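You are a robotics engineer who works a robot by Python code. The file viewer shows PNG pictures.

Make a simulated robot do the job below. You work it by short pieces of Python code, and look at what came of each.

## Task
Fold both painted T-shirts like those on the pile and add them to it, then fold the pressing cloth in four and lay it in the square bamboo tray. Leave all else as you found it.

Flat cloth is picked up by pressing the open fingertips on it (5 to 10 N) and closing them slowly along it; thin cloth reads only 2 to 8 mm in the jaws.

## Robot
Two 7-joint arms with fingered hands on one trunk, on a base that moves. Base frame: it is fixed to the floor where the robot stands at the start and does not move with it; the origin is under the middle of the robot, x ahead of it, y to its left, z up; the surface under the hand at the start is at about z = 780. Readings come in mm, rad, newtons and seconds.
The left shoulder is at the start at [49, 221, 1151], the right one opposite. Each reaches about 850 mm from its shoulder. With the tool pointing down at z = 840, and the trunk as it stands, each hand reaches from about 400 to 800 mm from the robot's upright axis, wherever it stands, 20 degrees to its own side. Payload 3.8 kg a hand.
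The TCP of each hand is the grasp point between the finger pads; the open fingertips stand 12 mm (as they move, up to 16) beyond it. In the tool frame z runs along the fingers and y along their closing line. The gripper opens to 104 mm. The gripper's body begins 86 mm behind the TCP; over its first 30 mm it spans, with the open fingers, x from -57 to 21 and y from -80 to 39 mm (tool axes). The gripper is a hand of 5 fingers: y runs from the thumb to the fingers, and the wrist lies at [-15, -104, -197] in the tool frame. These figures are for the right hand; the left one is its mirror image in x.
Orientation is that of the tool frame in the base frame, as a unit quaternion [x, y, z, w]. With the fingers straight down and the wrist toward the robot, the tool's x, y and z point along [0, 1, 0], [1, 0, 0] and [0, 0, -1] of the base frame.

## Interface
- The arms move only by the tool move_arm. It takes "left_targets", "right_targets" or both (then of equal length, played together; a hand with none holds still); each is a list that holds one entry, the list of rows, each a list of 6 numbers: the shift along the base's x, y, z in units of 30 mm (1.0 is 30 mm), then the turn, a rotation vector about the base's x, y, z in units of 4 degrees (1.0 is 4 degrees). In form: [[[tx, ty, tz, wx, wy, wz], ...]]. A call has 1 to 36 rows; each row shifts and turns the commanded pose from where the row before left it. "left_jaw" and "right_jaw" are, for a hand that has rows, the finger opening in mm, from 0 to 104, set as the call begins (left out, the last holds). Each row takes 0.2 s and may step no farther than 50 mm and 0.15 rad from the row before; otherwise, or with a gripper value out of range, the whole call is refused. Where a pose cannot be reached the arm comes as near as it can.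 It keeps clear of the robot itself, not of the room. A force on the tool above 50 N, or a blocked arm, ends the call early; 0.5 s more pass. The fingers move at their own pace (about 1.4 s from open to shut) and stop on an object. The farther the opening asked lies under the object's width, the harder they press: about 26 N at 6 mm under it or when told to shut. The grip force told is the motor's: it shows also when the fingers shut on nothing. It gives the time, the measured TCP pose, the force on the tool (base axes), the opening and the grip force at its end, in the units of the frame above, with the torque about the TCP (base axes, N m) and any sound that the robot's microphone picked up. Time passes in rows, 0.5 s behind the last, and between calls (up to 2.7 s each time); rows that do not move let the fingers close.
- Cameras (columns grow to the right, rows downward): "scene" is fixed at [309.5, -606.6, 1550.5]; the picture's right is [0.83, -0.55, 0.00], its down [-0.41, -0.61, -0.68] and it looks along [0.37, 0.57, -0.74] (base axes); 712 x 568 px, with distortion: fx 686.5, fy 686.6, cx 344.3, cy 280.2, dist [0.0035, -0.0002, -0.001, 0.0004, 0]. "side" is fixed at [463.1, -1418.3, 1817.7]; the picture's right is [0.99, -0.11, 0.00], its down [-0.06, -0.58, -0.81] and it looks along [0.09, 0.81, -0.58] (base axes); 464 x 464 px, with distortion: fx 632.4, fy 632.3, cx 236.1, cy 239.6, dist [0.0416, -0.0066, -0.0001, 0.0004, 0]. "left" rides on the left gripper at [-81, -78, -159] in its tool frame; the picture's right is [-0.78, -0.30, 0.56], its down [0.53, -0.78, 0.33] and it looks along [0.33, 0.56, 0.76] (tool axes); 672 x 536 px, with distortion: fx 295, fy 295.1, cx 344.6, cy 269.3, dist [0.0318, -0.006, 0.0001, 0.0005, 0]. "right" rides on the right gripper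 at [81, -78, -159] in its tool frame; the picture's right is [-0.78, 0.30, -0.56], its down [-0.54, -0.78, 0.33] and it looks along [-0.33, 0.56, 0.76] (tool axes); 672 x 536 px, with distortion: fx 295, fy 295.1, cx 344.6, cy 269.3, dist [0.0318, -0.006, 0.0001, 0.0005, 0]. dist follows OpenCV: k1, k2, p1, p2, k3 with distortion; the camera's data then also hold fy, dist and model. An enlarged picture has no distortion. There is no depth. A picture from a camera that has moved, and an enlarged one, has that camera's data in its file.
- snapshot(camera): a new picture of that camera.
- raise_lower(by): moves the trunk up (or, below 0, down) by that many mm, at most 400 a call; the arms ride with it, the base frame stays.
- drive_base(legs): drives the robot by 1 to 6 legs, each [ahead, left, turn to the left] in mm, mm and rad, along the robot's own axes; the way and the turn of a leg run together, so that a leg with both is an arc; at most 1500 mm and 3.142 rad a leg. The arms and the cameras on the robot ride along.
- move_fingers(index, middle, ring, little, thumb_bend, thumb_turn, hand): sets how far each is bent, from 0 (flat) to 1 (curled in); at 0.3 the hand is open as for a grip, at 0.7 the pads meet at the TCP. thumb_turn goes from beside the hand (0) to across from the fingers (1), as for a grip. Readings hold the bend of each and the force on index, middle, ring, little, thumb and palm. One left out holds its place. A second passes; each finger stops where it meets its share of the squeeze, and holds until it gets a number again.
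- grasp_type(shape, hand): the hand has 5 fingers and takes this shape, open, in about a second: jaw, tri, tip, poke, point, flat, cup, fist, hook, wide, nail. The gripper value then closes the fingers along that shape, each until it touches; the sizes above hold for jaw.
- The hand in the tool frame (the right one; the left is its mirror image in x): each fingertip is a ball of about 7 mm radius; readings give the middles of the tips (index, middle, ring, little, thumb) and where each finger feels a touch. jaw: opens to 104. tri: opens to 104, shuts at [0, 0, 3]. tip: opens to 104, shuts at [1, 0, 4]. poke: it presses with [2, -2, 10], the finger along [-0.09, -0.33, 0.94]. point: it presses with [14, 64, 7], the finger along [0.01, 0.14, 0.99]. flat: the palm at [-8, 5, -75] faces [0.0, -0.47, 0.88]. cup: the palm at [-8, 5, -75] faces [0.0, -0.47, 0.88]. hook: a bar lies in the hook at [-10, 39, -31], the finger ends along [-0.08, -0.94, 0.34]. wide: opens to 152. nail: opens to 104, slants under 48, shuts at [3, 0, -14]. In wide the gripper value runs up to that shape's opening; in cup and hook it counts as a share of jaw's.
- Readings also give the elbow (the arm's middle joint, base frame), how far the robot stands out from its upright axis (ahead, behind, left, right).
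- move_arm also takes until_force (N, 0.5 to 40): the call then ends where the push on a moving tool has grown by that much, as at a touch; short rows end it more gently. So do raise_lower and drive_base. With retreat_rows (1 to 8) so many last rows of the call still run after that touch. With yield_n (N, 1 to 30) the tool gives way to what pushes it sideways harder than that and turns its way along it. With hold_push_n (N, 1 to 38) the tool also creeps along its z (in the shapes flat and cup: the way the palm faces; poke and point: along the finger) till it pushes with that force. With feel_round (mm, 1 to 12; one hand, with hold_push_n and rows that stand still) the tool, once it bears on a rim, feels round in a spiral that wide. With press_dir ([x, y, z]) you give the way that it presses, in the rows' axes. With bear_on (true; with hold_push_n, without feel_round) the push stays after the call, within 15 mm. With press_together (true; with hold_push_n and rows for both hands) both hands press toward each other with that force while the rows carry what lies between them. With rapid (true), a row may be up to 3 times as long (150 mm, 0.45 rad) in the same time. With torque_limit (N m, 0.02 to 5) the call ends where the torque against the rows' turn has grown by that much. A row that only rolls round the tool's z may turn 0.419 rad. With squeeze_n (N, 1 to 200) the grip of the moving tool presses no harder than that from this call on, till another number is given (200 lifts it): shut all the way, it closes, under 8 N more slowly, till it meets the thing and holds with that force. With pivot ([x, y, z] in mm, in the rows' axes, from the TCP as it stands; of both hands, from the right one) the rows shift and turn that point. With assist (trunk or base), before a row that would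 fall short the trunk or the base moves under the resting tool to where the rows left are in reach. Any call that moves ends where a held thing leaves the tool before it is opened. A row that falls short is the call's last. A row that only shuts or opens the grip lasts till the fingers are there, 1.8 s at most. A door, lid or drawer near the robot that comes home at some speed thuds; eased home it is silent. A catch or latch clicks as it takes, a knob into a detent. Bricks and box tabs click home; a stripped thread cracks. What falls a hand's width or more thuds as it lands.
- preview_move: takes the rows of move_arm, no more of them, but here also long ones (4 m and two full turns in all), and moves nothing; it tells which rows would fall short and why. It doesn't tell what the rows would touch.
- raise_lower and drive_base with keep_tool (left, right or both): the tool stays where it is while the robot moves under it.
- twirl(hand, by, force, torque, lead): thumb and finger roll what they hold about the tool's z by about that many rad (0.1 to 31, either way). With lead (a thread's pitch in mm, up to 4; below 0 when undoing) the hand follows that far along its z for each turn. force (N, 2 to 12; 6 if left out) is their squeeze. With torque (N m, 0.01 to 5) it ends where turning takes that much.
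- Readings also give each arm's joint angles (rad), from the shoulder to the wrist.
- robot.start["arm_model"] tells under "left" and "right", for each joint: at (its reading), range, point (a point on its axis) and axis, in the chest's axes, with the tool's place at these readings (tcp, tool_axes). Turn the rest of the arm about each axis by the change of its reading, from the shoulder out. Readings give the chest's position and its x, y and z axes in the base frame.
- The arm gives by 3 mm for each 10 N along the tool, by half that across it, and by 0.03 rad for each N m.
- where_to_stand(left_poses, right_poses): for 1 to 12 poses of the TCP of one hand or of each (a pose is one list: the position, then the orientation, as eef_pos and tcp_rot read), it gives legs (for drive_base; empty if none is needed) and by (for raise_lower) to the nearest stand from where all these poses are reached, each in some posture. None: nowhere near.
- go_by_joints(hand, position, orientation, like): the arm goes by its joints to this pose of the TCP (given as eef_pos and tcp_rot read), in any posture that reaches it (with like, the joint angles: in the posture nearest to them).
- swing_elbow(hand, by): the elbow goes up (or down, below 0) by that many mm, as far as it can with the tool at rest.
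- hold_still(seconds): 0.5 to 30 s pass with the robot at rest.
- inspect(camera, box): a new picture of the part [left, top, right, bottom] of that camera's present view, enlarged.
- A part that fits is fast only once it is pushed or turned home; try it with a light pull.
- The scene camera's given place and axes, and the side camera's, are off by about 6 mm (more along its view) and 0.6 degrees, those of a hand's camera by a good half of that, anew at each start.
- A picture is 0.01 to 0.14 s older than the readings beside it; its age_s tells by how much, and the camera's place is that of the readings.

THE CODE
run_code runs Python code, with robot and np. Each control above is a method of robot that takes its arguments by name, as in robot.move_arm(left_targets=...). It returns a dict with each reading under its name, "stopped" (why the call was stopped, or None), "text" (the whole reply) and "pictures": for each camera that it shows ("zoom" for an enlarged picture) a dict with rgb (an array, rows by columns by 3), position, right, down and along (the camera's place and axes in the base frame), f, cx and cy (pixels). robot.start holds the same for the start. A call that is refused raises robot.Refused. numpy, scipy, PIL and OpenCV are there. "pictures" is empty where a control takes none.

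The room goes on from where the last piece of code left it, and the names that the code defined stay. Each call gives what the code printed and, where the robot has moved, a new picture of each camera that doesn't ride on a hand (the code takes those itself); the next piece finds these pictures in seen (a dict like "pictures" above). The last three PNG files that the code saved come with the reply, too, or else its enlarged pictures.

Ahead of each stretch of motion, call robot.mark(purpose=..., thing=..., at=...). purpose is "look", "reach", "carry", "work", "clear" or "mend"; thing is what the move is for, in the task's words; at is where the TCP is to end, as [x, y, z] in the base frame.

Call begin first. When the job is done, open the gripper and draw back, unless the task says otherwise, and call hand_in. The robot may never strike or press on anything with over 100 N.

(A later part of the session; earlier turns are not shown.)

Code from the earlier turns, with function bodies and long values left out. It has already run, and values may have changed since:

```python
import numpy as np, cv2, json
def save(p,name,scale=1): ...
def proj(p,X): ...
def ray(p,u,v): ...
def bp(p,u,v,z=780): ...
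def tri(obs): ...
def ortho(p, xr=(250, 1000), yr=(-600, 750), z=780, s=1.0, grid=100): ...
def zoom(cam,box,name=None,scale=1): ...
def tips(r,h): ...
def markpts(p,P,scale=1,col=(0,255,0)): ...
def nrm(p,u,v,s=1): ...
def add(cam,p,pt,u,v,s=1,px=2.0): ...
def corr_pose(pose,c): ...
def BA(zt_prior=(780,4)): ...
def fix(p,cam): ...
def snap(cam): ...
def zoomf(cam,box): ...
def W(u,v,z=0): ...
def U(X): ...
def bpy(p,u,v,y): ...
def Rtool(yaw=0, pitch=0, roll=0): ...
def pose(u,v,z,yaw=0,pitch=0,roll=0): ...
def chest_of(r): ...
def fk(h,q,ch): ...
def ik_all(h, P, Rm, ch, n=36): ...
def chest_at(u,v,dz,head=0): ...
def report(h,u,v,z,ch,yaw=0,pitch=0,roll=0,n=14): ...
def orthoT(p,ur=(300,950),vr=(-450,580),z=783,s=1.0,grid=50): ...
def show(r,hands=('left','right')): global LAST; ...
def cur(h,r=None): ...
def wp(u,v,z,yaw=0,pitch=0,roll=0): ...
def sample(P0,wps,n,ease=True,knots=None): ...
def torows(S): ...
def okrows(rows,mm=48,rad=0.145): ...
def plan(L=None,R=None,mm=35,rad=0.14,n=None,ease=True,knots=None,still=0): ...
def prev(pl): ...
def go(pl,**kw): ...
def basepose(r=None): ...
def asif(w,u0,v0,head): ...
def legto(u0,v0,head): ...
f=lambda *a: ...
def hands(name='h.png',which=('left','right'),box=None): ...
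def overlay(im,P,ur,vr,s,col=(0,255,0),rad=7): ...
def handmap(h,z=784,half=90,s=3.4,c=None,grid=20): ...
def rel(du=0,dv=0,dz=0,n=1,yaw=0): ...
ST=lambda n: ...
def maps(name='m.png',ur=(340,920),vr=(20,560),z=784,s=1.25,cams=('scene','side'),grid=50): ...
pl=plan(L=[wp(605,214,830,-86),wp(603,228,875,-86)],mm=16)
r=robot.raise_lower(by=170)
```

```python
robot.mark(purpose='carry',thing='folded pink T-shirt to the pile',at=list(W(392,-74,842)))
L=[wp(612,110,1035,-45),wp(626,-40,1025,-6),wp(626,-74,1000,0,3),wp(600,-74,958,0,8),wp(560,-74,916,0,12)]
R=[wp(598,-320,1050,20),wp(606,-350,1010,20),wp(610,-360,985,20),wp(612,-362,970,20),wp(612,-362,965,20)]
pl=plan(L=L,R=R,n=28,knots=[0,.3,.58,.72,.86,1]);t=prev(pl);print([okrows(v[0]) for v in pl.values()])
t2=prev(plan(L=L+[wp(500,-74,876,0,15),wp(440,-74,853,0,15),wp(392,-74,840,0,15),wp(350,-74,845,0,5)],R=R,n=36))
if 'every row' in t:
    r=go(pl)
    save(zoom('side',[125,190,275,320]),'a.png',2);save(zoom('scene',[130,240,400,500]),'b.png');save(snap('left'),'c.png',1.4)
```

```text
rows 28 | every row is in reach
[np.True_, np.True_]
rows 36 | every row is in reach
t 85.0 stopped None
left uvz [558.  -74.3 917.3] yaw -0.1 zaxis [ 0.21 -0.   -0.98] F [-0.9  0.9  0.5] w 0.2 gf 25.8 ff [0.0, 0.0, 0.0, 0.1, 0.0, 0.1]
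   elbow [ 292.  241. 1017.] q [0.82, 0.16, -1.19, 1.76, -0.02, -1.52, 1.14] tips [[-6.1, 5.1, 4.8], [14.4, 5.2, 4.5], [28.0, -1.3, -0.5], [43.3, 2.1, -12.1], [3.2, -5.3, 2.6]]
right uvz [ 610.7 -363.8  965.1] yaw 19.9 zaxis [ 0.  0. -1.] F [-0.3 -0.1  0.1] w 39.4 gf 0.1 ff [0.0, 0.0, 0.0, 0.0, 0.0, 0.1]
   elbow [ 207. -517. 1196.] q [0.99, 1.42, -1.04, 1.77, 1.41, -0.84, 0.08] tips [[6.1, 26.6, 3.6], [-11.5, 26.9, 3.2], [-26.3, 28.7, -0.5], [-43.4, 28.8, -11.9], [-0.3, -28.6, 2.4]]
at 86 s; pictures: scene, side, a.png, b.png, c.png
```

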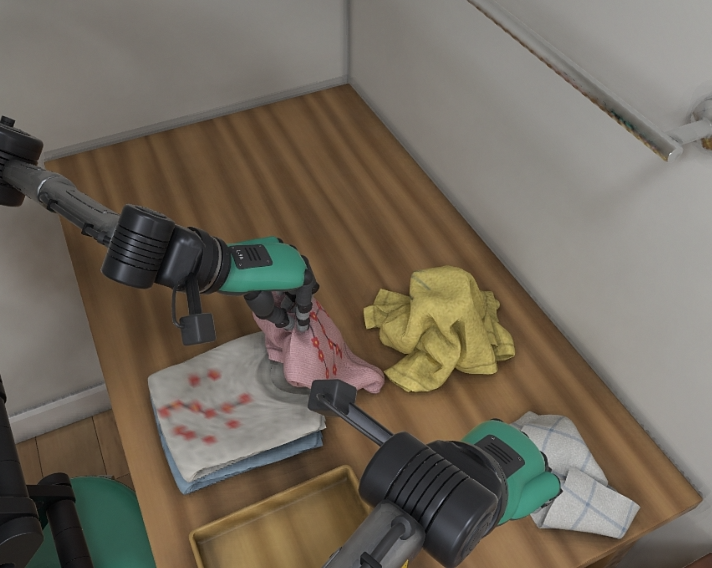

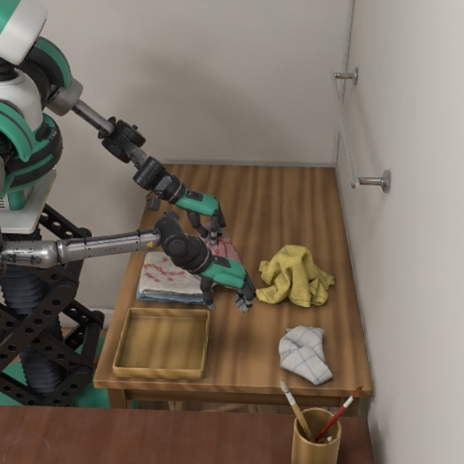

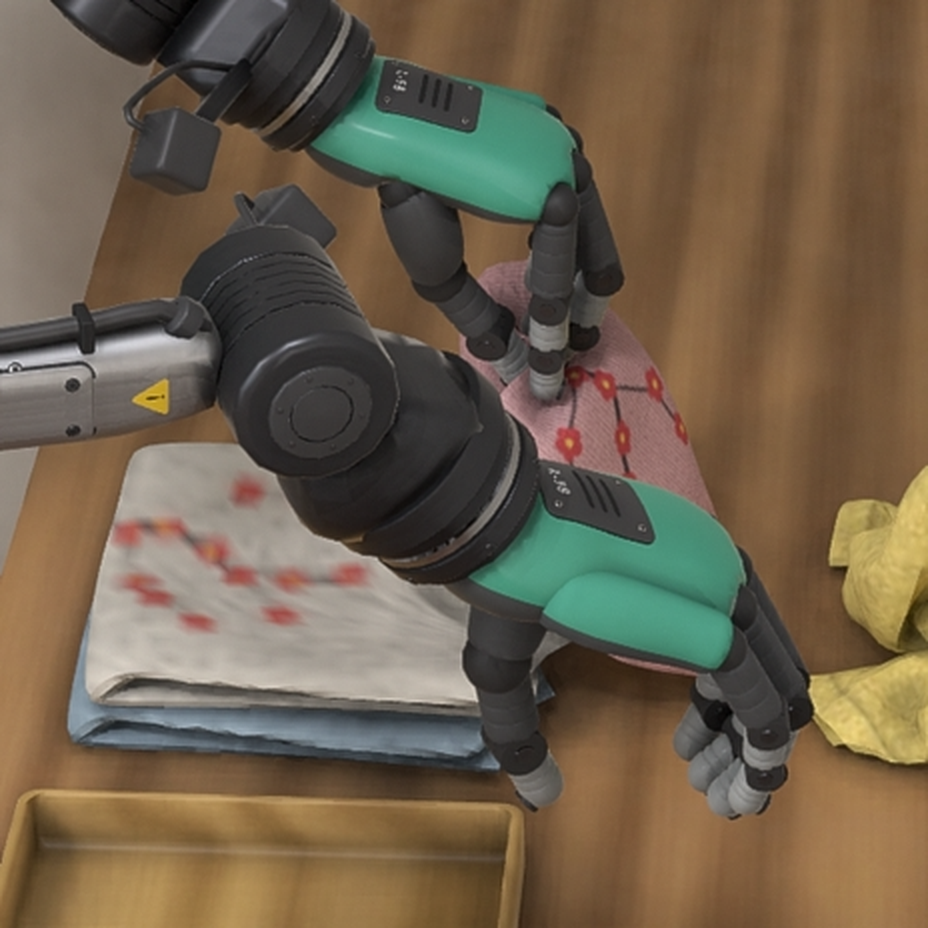

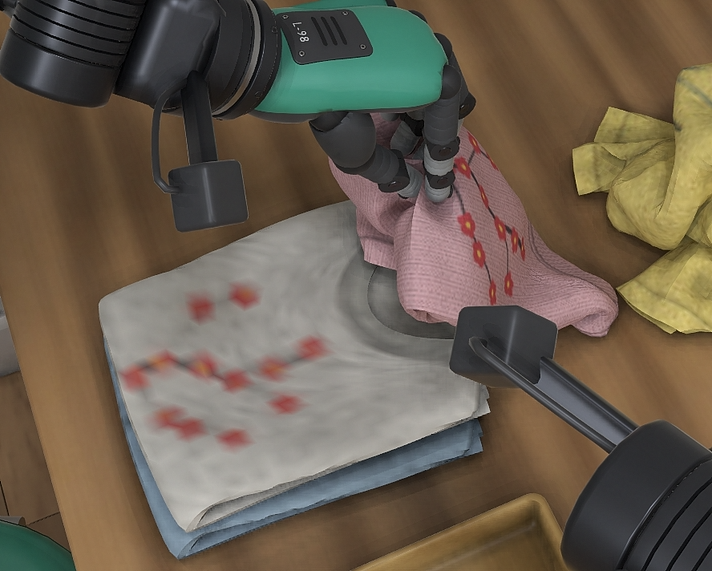

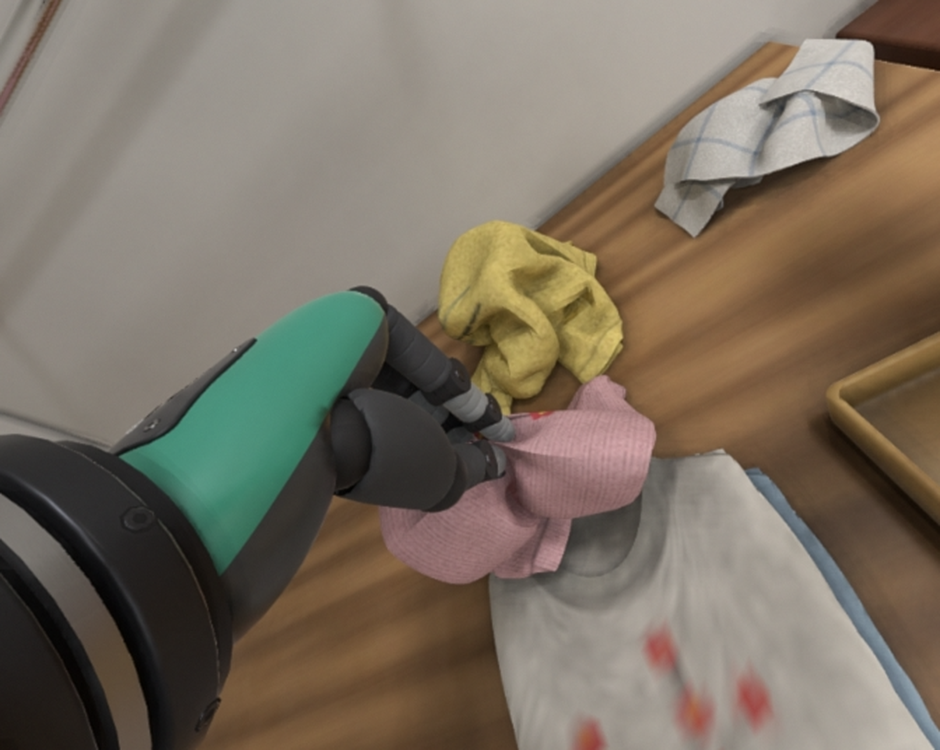

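```python
save(zoom('left',[260,255,490,430]),'a.png',1.5);save(zoom('scene',[240,285,400,415]),'b.png',1.4);save(snap('right'),'c.png',1.5)
```

```text
at 86 s; pictures: a.png, b.png, c.png
```

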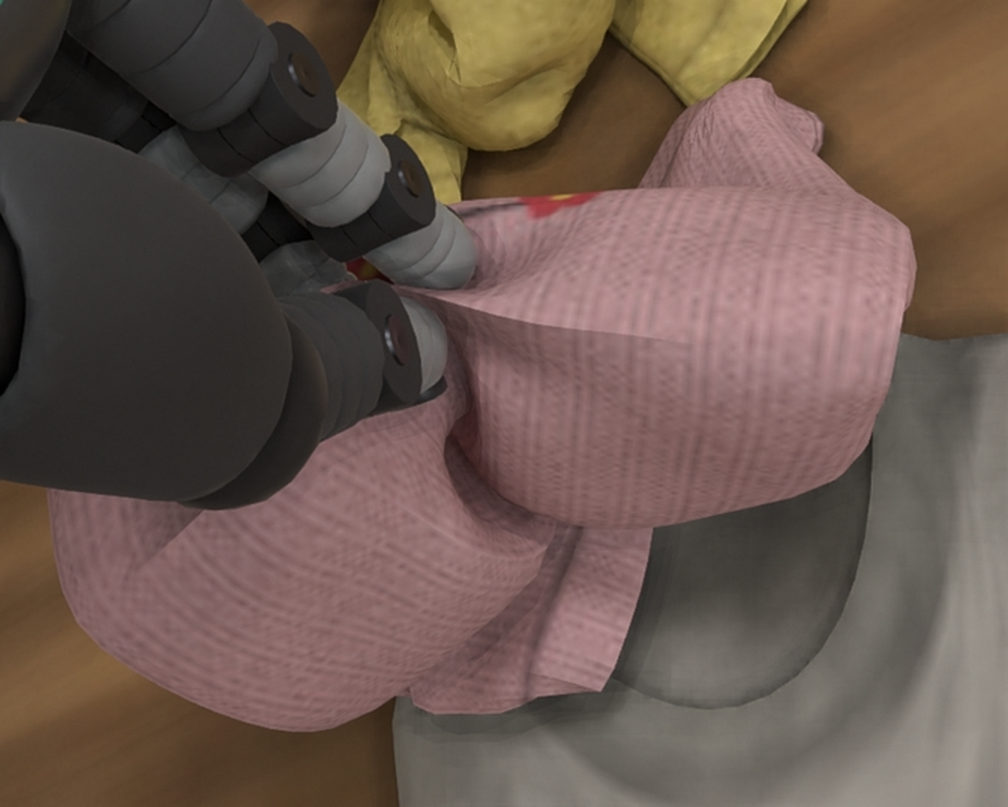

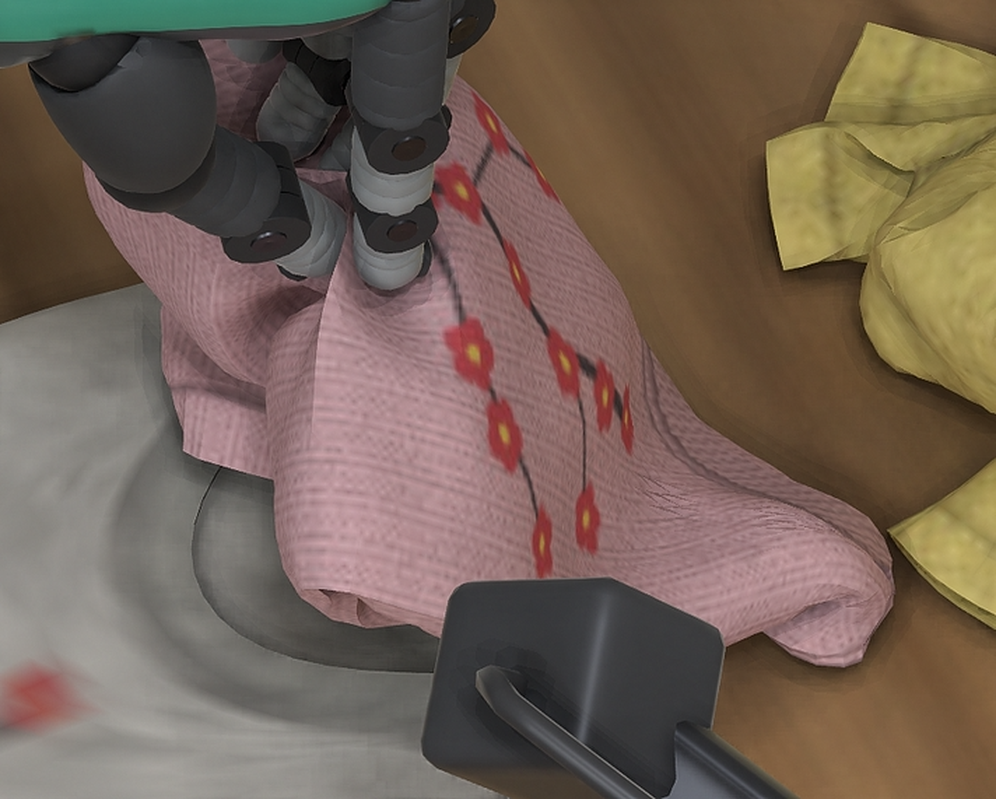

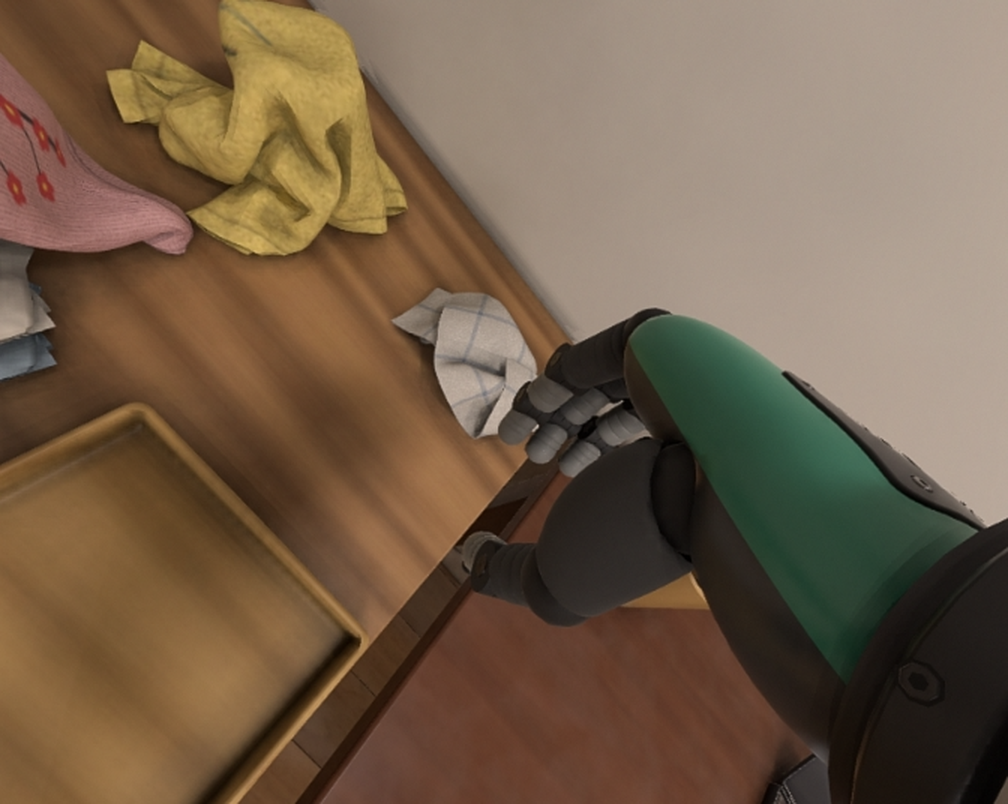

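```python
robot.mark(purpose='mend',thing='folded pink T-shirt: lay it flat on the table',at=list(W(500,135,830)))
L=[wp(585,-70,990,0,12),wp(630,-20,1045,0,15),wp(740,110,1045,0,22),wp(805,135,1015,0,25)]
pl=plan(L=L,mm=32);t=prev(pl)
prev(plan(L=L+[wp(780,135,985,0,25),wp(670,135,945,0,25),wp(590,135,885,0,20),wp(500,135,835,0,15)],n=36))
if 'every row' in t:
    r=go(pl)
    save(zoom('side',[220,90,360,230]),'a.png',2);save(zoom('scene',[270,40,480,270]),'b.png');save(zoom('left',[260,240,560,500]),'c.png',1.4)
```

```text
rows 18 | every row is in reach
rows 36 | every row is in reach
t 90.4 stopped None
left uvz [ 806.1  134.6 1014.1] yaw -0.1 zaxis [ 0.43 -0.   -0.9 ] F [-0.9 -1.2 -0.1] w 0.2 gf 25.5 ff [0.1, 0.0, 0.1, 0.0, 0.0, 0.0]
   elbow [ 332.  290. 1093.] q [1.08, 0.3, -0.83, 1.18, 0.26, -0.87, 0.67] tips [[-6.1, 5.1, 4.8], [14.4, 5.2, 4.5], [28.0, -1.3, -0.5], [43.3, 2.1, -12.1], [4.2, -6.2, 2.4]]
at 92 s; pictures: scene, side, a.png, b.png, c.png
```

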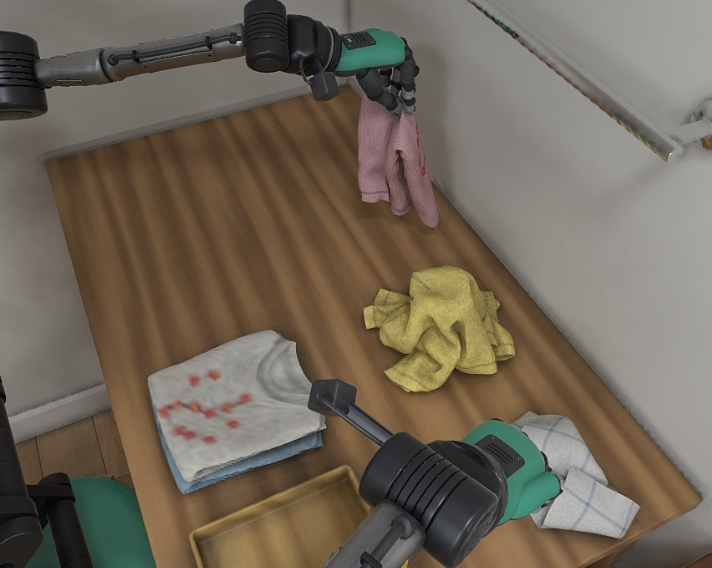

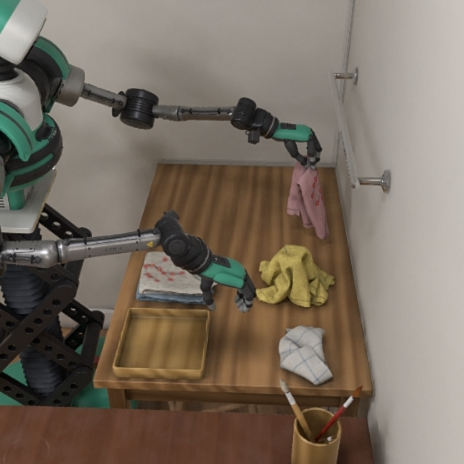

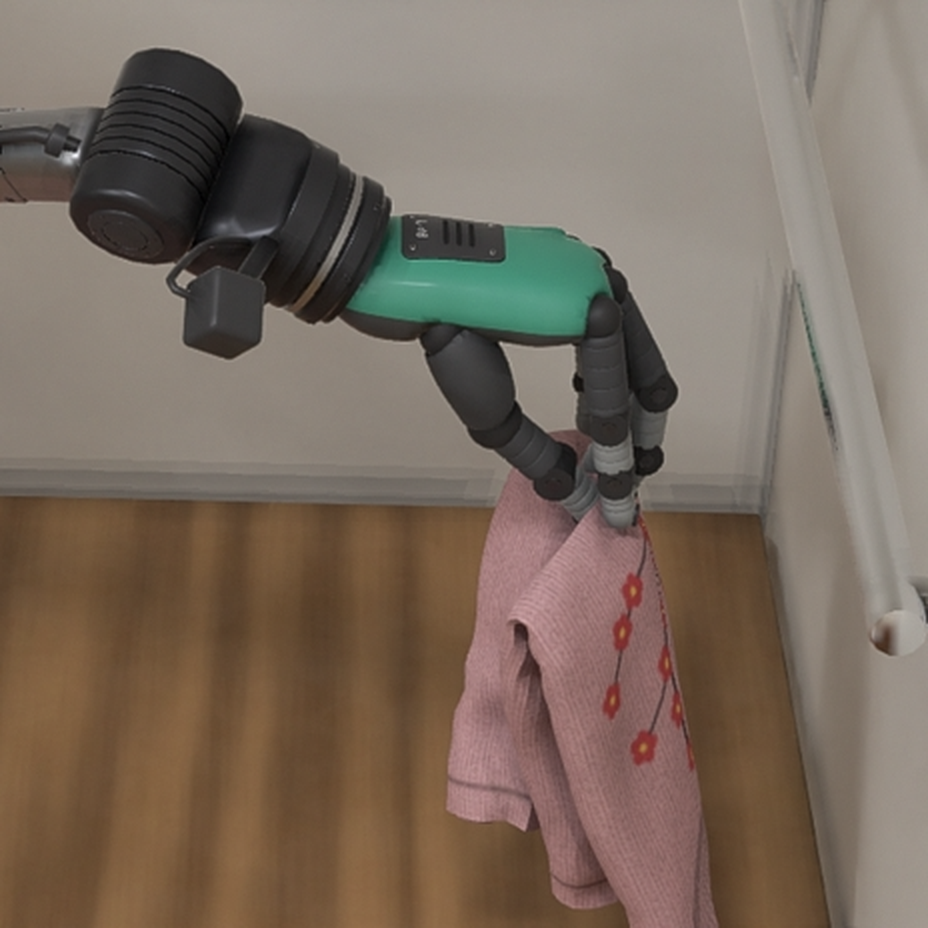

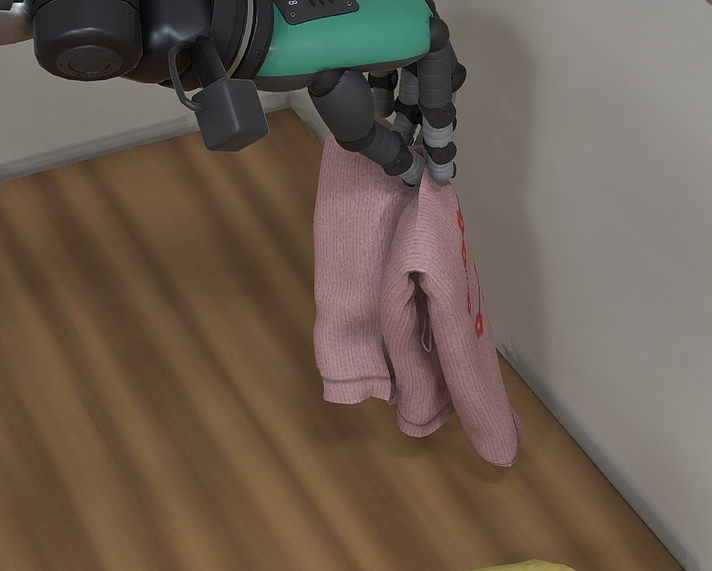

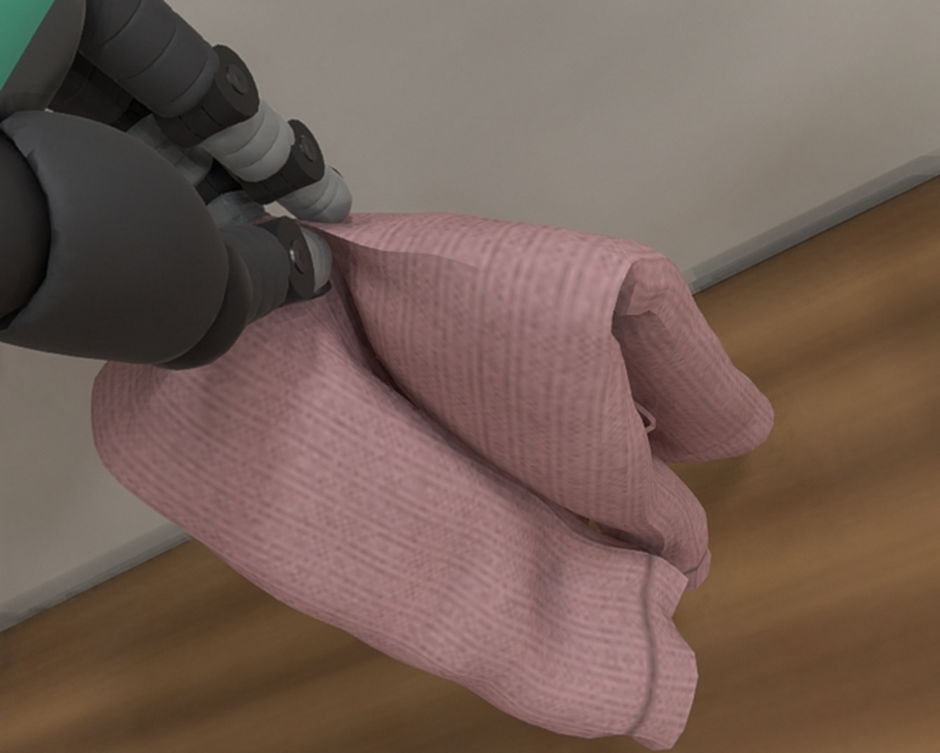

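```python
sc=snap('scene');sd=snap('side')
X,e=tri([(sc,435,227),(sd,322,238)]);print('lowest tip',U(X).round(),e)
X,e=tri([(sc,366,201),(sd,290,214)]);print('hem left',U(X).round(),e)
Lw=[wp(620,165,1035,0,12),wp(450,160,1025,0,0),wp(480,145,995),wp(575,135,955),wp(645,130,888),wp(690,128,825)]
prev(plan(L=Lw,n=36))
for yl,yr,roll in[(-30,30,0),(-40,40,0),(-35,35,8),(-20,20,12),(-45,45,0),(-60,60,0),(0,60,0),(-60,0,0)]:
    print(yl,yr,roll,end=' ')
    prev(plan(L=[wp(680,260,900,yl,0,-roll),wp(670,183,797,yl,0,-roll)],R=[wp(660,-30,900,yr,0,roll),wp(670,73,797,yr,0,roll)],n=20,knots=[0,.5,1],ease=False))
print(U(Rtool(0,0,10).apply([0,0,-200])).round())
```

```text
lowest tip [847.  81. 820.] [0.1 0.1]
hem left [760. 145. 854.] [0. 0.]
rows 36 | every row is in reach
-30 30 0 rows 20 | every row is in reach
-40 40 0 rows 20 | every row is in reach
-35 35 8 rows 20 | every row is in reach
-20 20 12 rows 20 | every row is in reach
-45 45 0 rows 20 | every row is in reach
-60 60 0 rows 20 | every row is in reach
0 60 0 rows 20 | every row is in reach
-60 0 0 rows 20 | every row is in reach
[  0. -35. 197.]
at 98 s; pictures: scene, side
```

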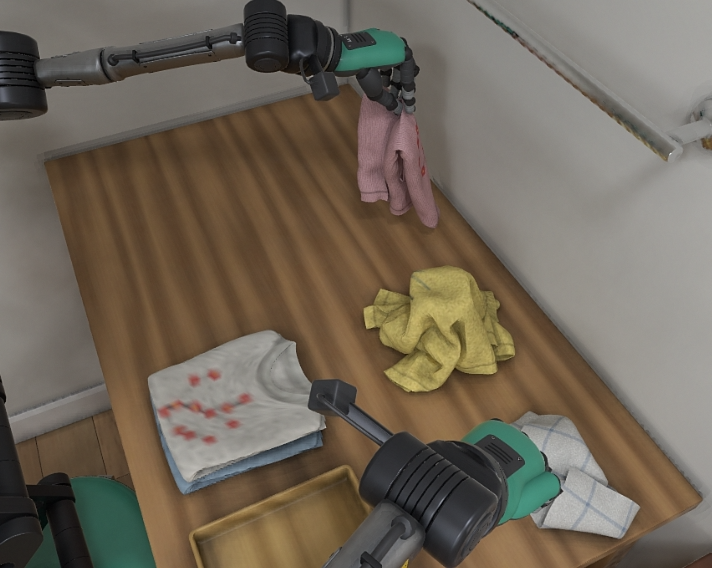

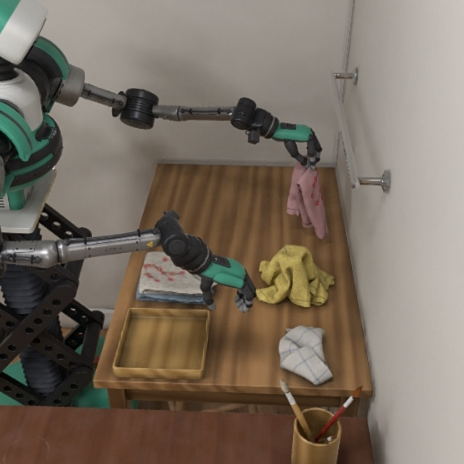

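```python
robot.mark(purpose='mend',thing='folded pink T-shirt: lay it flat on the table',at=list(W(705,135,822)))
pl=plan(L=[wp(640,160,1025,0,12),wp(445,155,1005,0,0)],mm=42);prev(pl);r=go(pl)
pl=plan(L=[wp(500,150,979),wp(560,145,968),wp(620,140,934),wp(668,137,876),wp(705,135,826)],mm=22);prev(pl);r=go(pl)
save(zoom('side',[185,170,305,270]),'a.png',2);save(zoom('scene',[170,140,380,320]),'b.png',1.3);save(snap('left'),'c.png',1.4)
```

```text
rows 12 | every row is in reach
t 101.8 stopped None
left uvz [ 443.3  155.6 1007.8] yaw -0.3 zaxis [-0.  0. -1.] F [-0.2 -0.5 -0.1] w 0.2 gf 26.3 ff [0.1, 0.0, 0.0, 0.1, 0.0, 0.0]
   elbow [ 193.  438. 1084.] q [0.64, 0.94, -0.66, 2.49, 0.66, -1.67, 1.0] tips [[-7.1, 5.1, 4.9], [7.8, 6.6, 5.7], [27.9, -0.6, -0.6], [43.3, 2.1, -12.1], [2.1, -5.9, 3.2]]
rows 21 | every row is in reach
t 106.9 stopped None
left uvz [706.  133.2 822.6] yaw 0.3 zaxis [-0.01 -0.   -1.  ] F [-1.   0.6 -1. ] w 0.2 gf 26.3 ff [0.1, 0.0, 0.0, 0.0, 0.0, 0.0]
   elbow [ 306.  287. 1048.] q [0.9, 0.31, -0.91, 1.12, 0.44, -1.01, 0.61] tips [[-7.1, 5.1, 4.9], [7.8, 6.6, 5.7], [27.9, -0.6, -0.6], [43.3, 2.1, -12.1], [2.1, -5.9, 3.2]]
at 107 s; pictures: scene, side, a.png, b.png, c.png
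```

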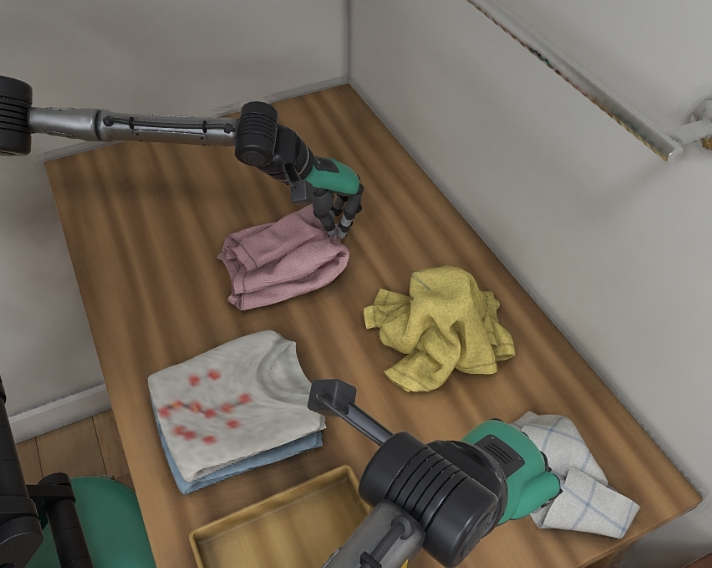

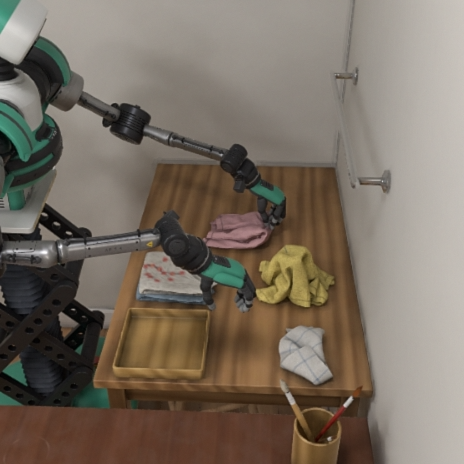

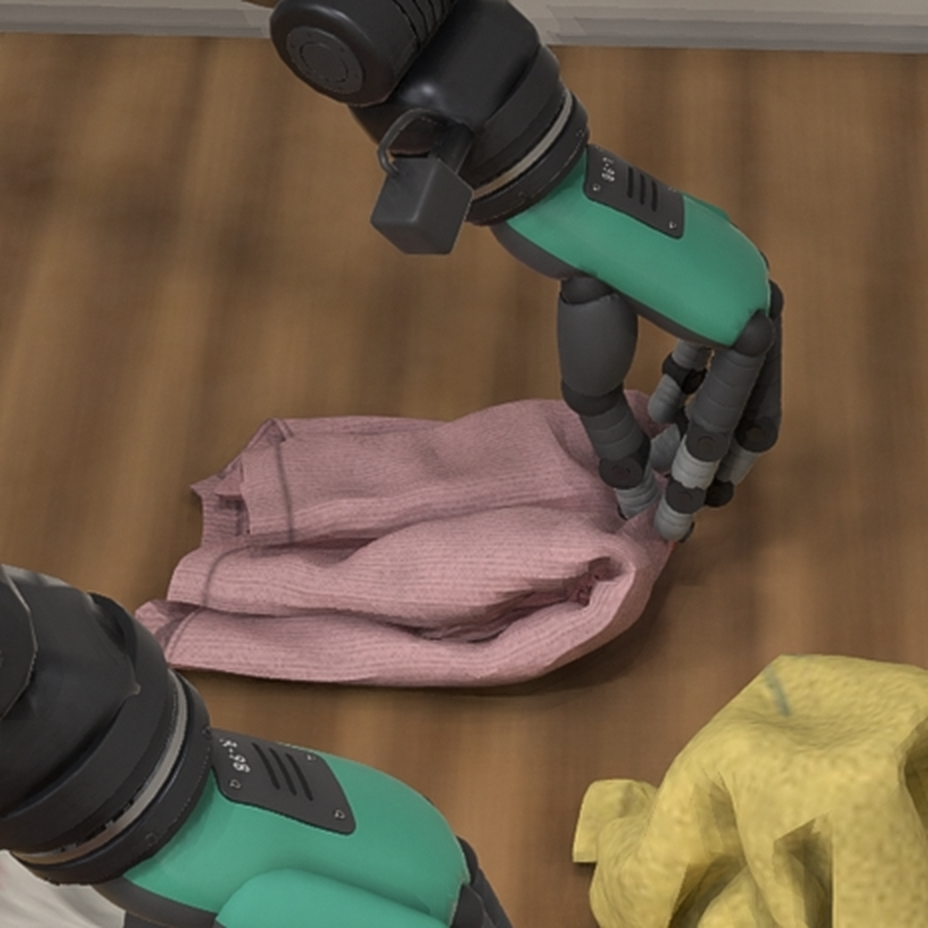

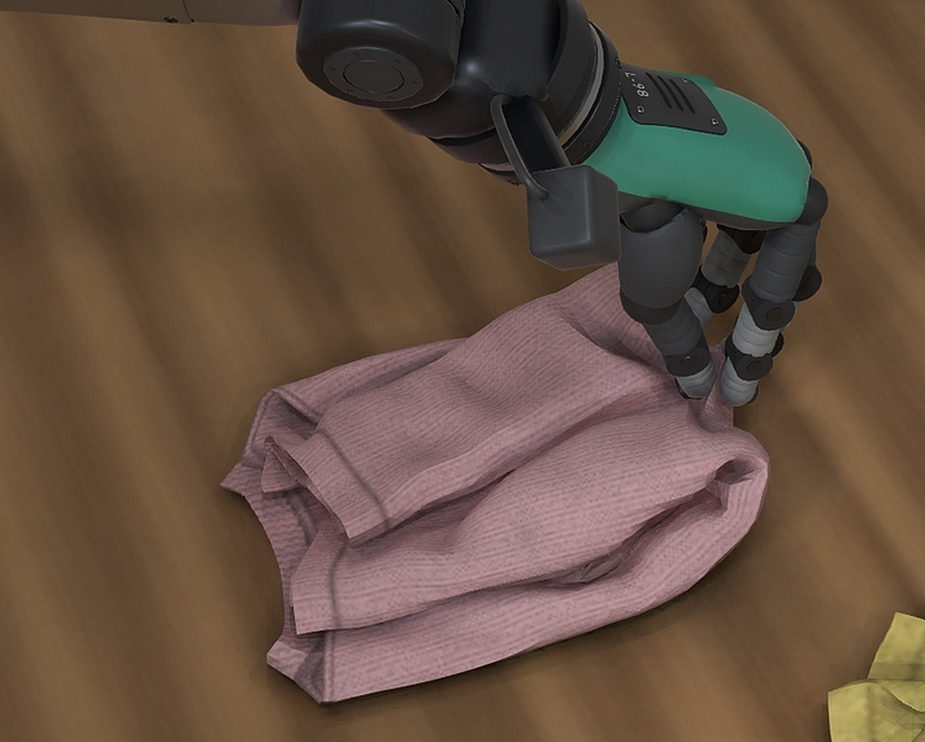

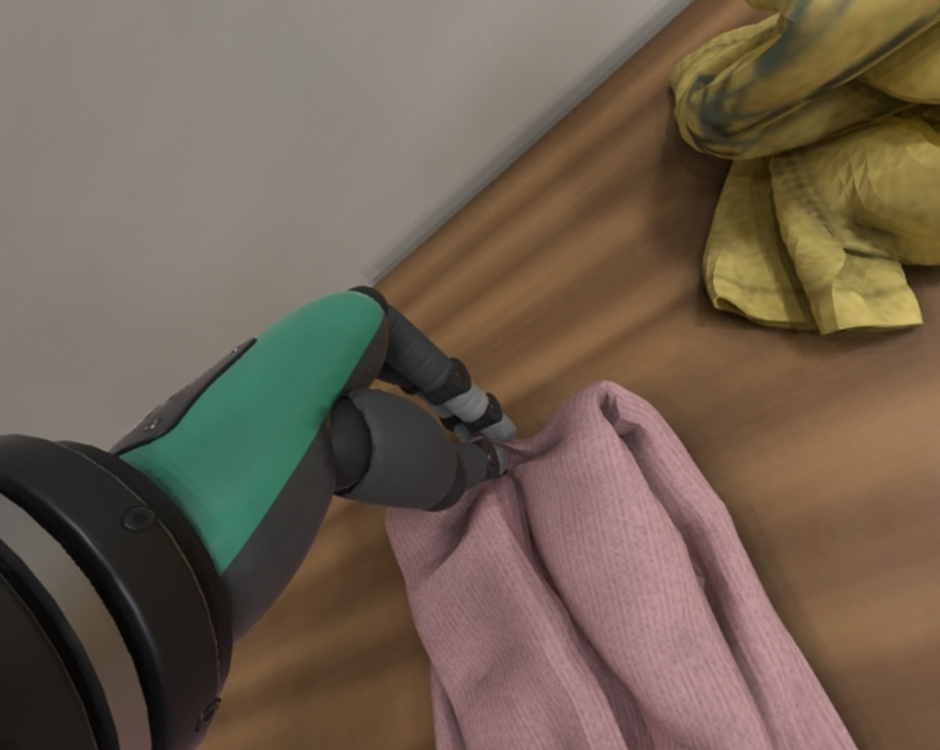

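```python
robot.mark(purpose='clear',thing='folded pink T-shirt',at=list(W(680,240,885)))
pl=plan(L=[wp(708,133,812)],n=2);r=go(pl)
pl=plan(L=[wp(712,134,818),wp(712,150,850,-8),wp(685,245,890,-30)],R=[wp(614,-320,960,22),wp(620,-230,940,26),wp(635,-50,900,30)],n=14,knots=[0,.25,.55,1],ease=False);prev(pl)
r=go(pl,left_jaw=36,right_jaw=36)
save(zoom('side',[185,170,305,270]),'a.png',2);maps(ur=(460,760),vr=(0,280),z=797,s=2.1,cams=('scene','left'),grid=25);save(snap('right'),'c.png',1.4)
```

```text
t 107.8 stopped None
left uvz [709.3 133.5 813.8] yaw 0.2 zaxis [ 0.01  0.01 -1.  ] F [-0.6 -0.6 -0.7] w 0.2 gf 25.9 ff [0.1, 0.1, 0.1, 0.1, 0.0, 0.1]
   elbow [ 309.  283. 1047.] q [0.9, 0.3, -0.92, 1.09, 0.42, -0.97, 0.62] tips [[-7.1, 5.1, 4.9], [7.8, 6.6, 5.7], [27.9, -0.6, -0.6], [43.3, 2.1, -12.1], [2.1, -5.9, 3.2]]
rows 14 | every row is in reach
t 111.3 stopped None
left uvz [684.6 244.1 889.9] yaw -30.0 zaxis [ 0.01 -0.   -1.  ] F [ 0.   0.  -0.1] w 37.1 gf 0.1 ff [0.0, 0.0, 0.0, 0.1, 0.0, 0.0]
   elbow [ 279.  377. 1081.] q [0.93, 0.64, -0.79, 1.22, 1.14, -1.01, -0.3] tips [[-5.2, 24.8, 3.8], [11.6, 25.0, 4.3], [28.3, 24.9, 0.1], [43.3, 28.1, -11.7], [-0.6, -26.0, 3.3]]
right uvz [634.  -49.2 900.3] yaw 30.0 zaxis [-0. -0. -1.] F [0.6 0.1 0.6] w 34.3 gf 0.1 ff [0.0, 0.1, 0.0, 0.0, 0.1, 0.0]
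   elbow [ 349. -371. 1098.] q [1.06, 0.63, -1.18, 1.64, 0.8, -1.04, 0.53] tips [[5.4, 25.5, 3.8], [-10.5, 25.0, 4.5], [-27.4, 26.5, -0.2], [-42.9, 28.5, -12.5], [0.4, -24.4, 2.6]]
at 111 s; pictures: scene, side, a.png, m.png, c.png
```

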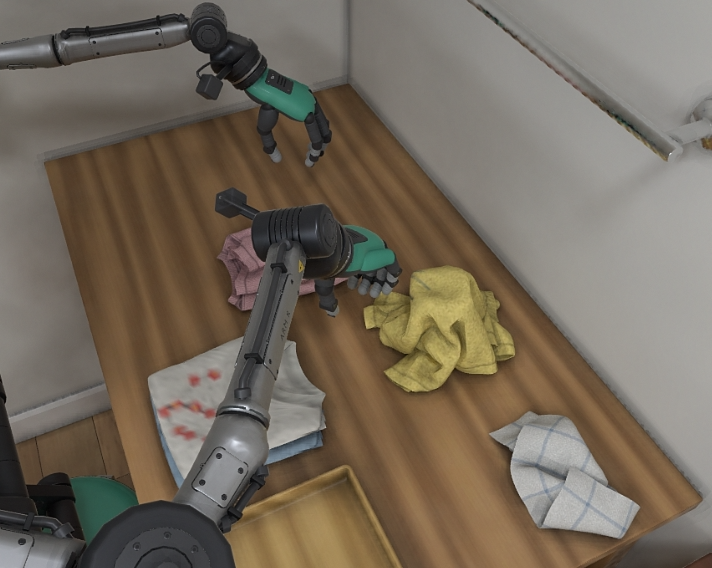

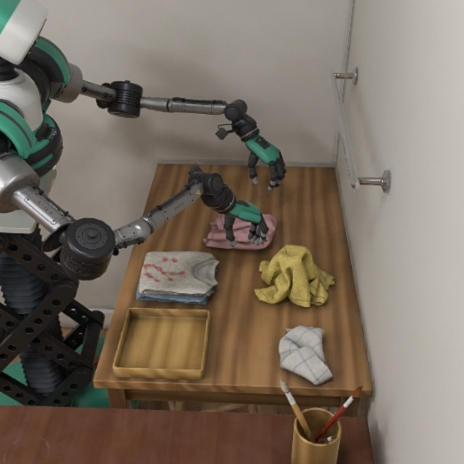

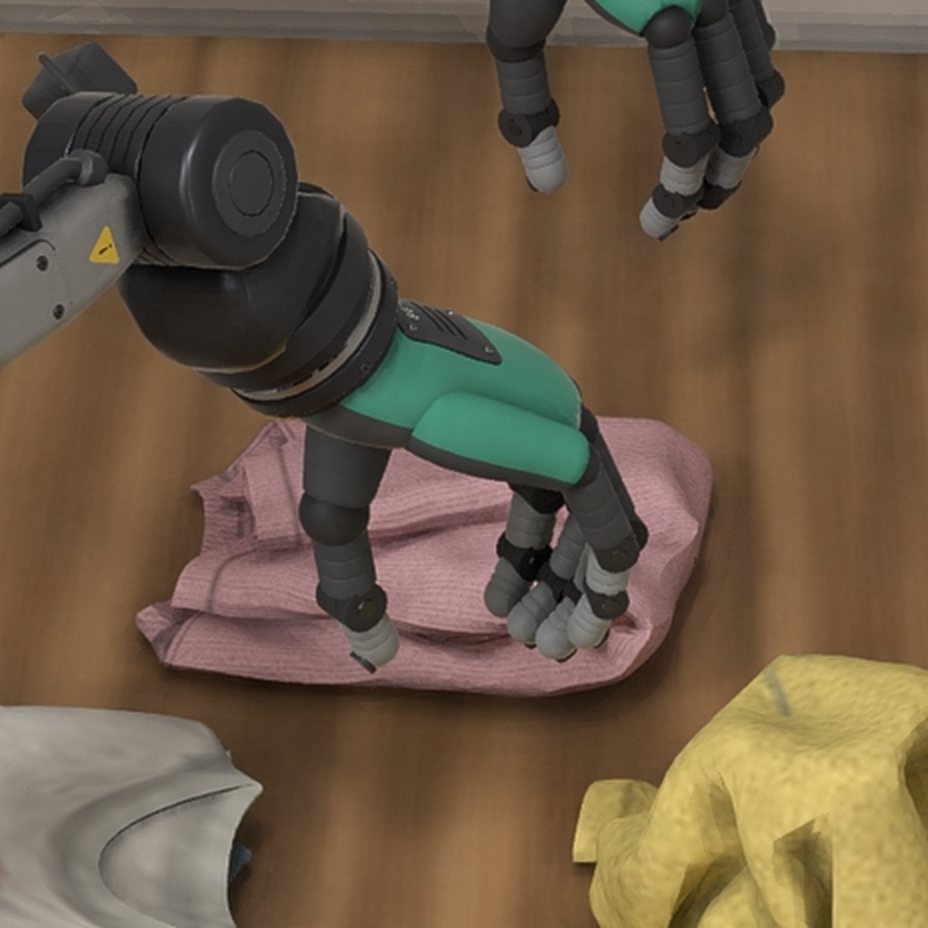

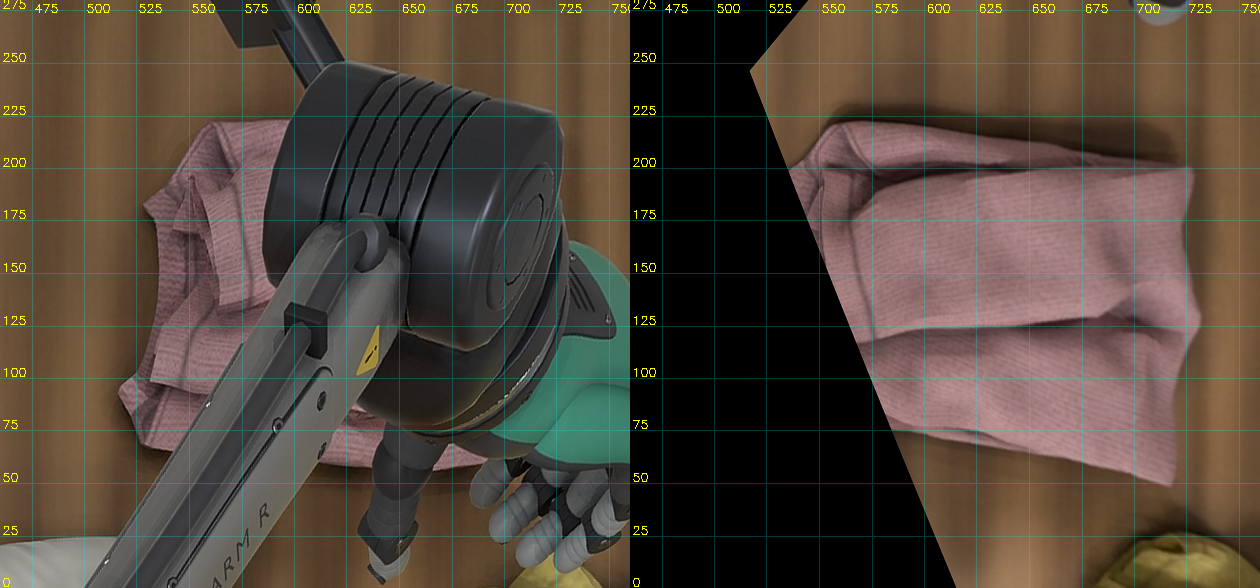

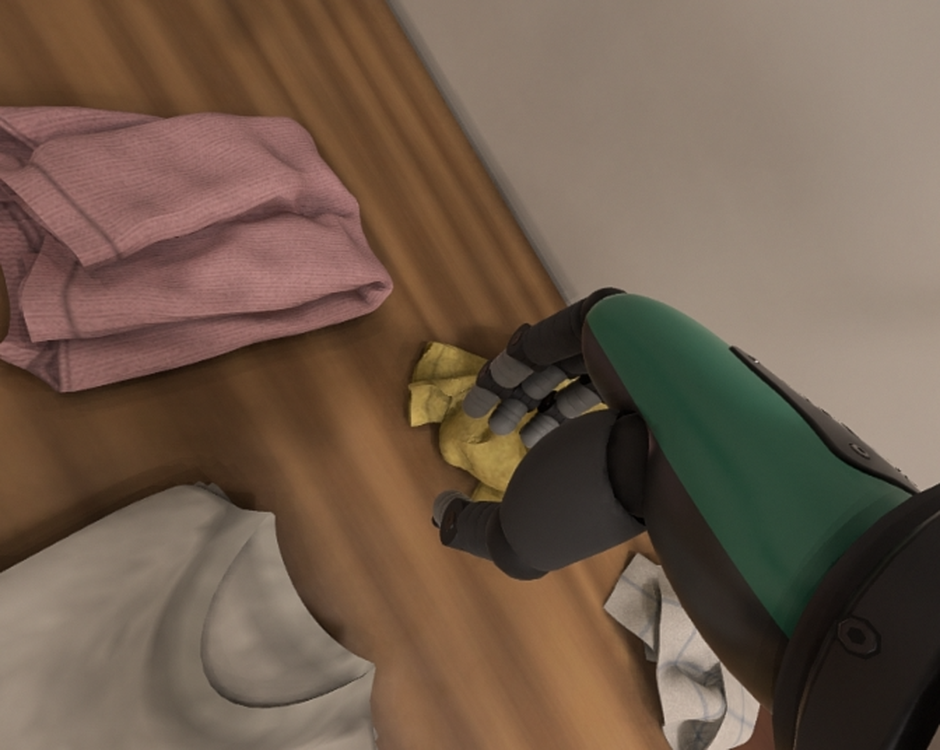

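```python
pR=snap('right');pS=zoomf('side',[185,170,305,270]);pC=zoomf('scene',[205,215,305,315]);pL=zoomf('left',[400,300,672,536])
save(pC,'a.png',1.5);save(pL,'b.png',1.3)
for n,o in {'inner hem corner':[(pR,82/1.4,265/1.4),(pS,258/2,543/2)],'right hem corner':[(pR,29/1.4,342/1.4),(pS,171/2,607/2)],'right shoulder':[(pR,61/1.4,390/1.4),(pS,165/2,668/2)]}.items():
    X,e=tri(o);print(n,U(X).round(),e)
kw=dict(ur=(490,760),vr=(20,250),s=2.3,grid=25)
save(np.hstack([orthoT(pR,z=803,**kw),orthoT(snap('left'),z=803,**kw)]),'c.png')
```

```text
inner hem corner [560. 126. 806.] [0.5 0.5]
right hem corner [530. 100. 795.] [1.1 1.1]
right shoulder [529.  78. 783.] [0.7 0.7]
at 111 s; pictures: a.png, b.png, c.png
```

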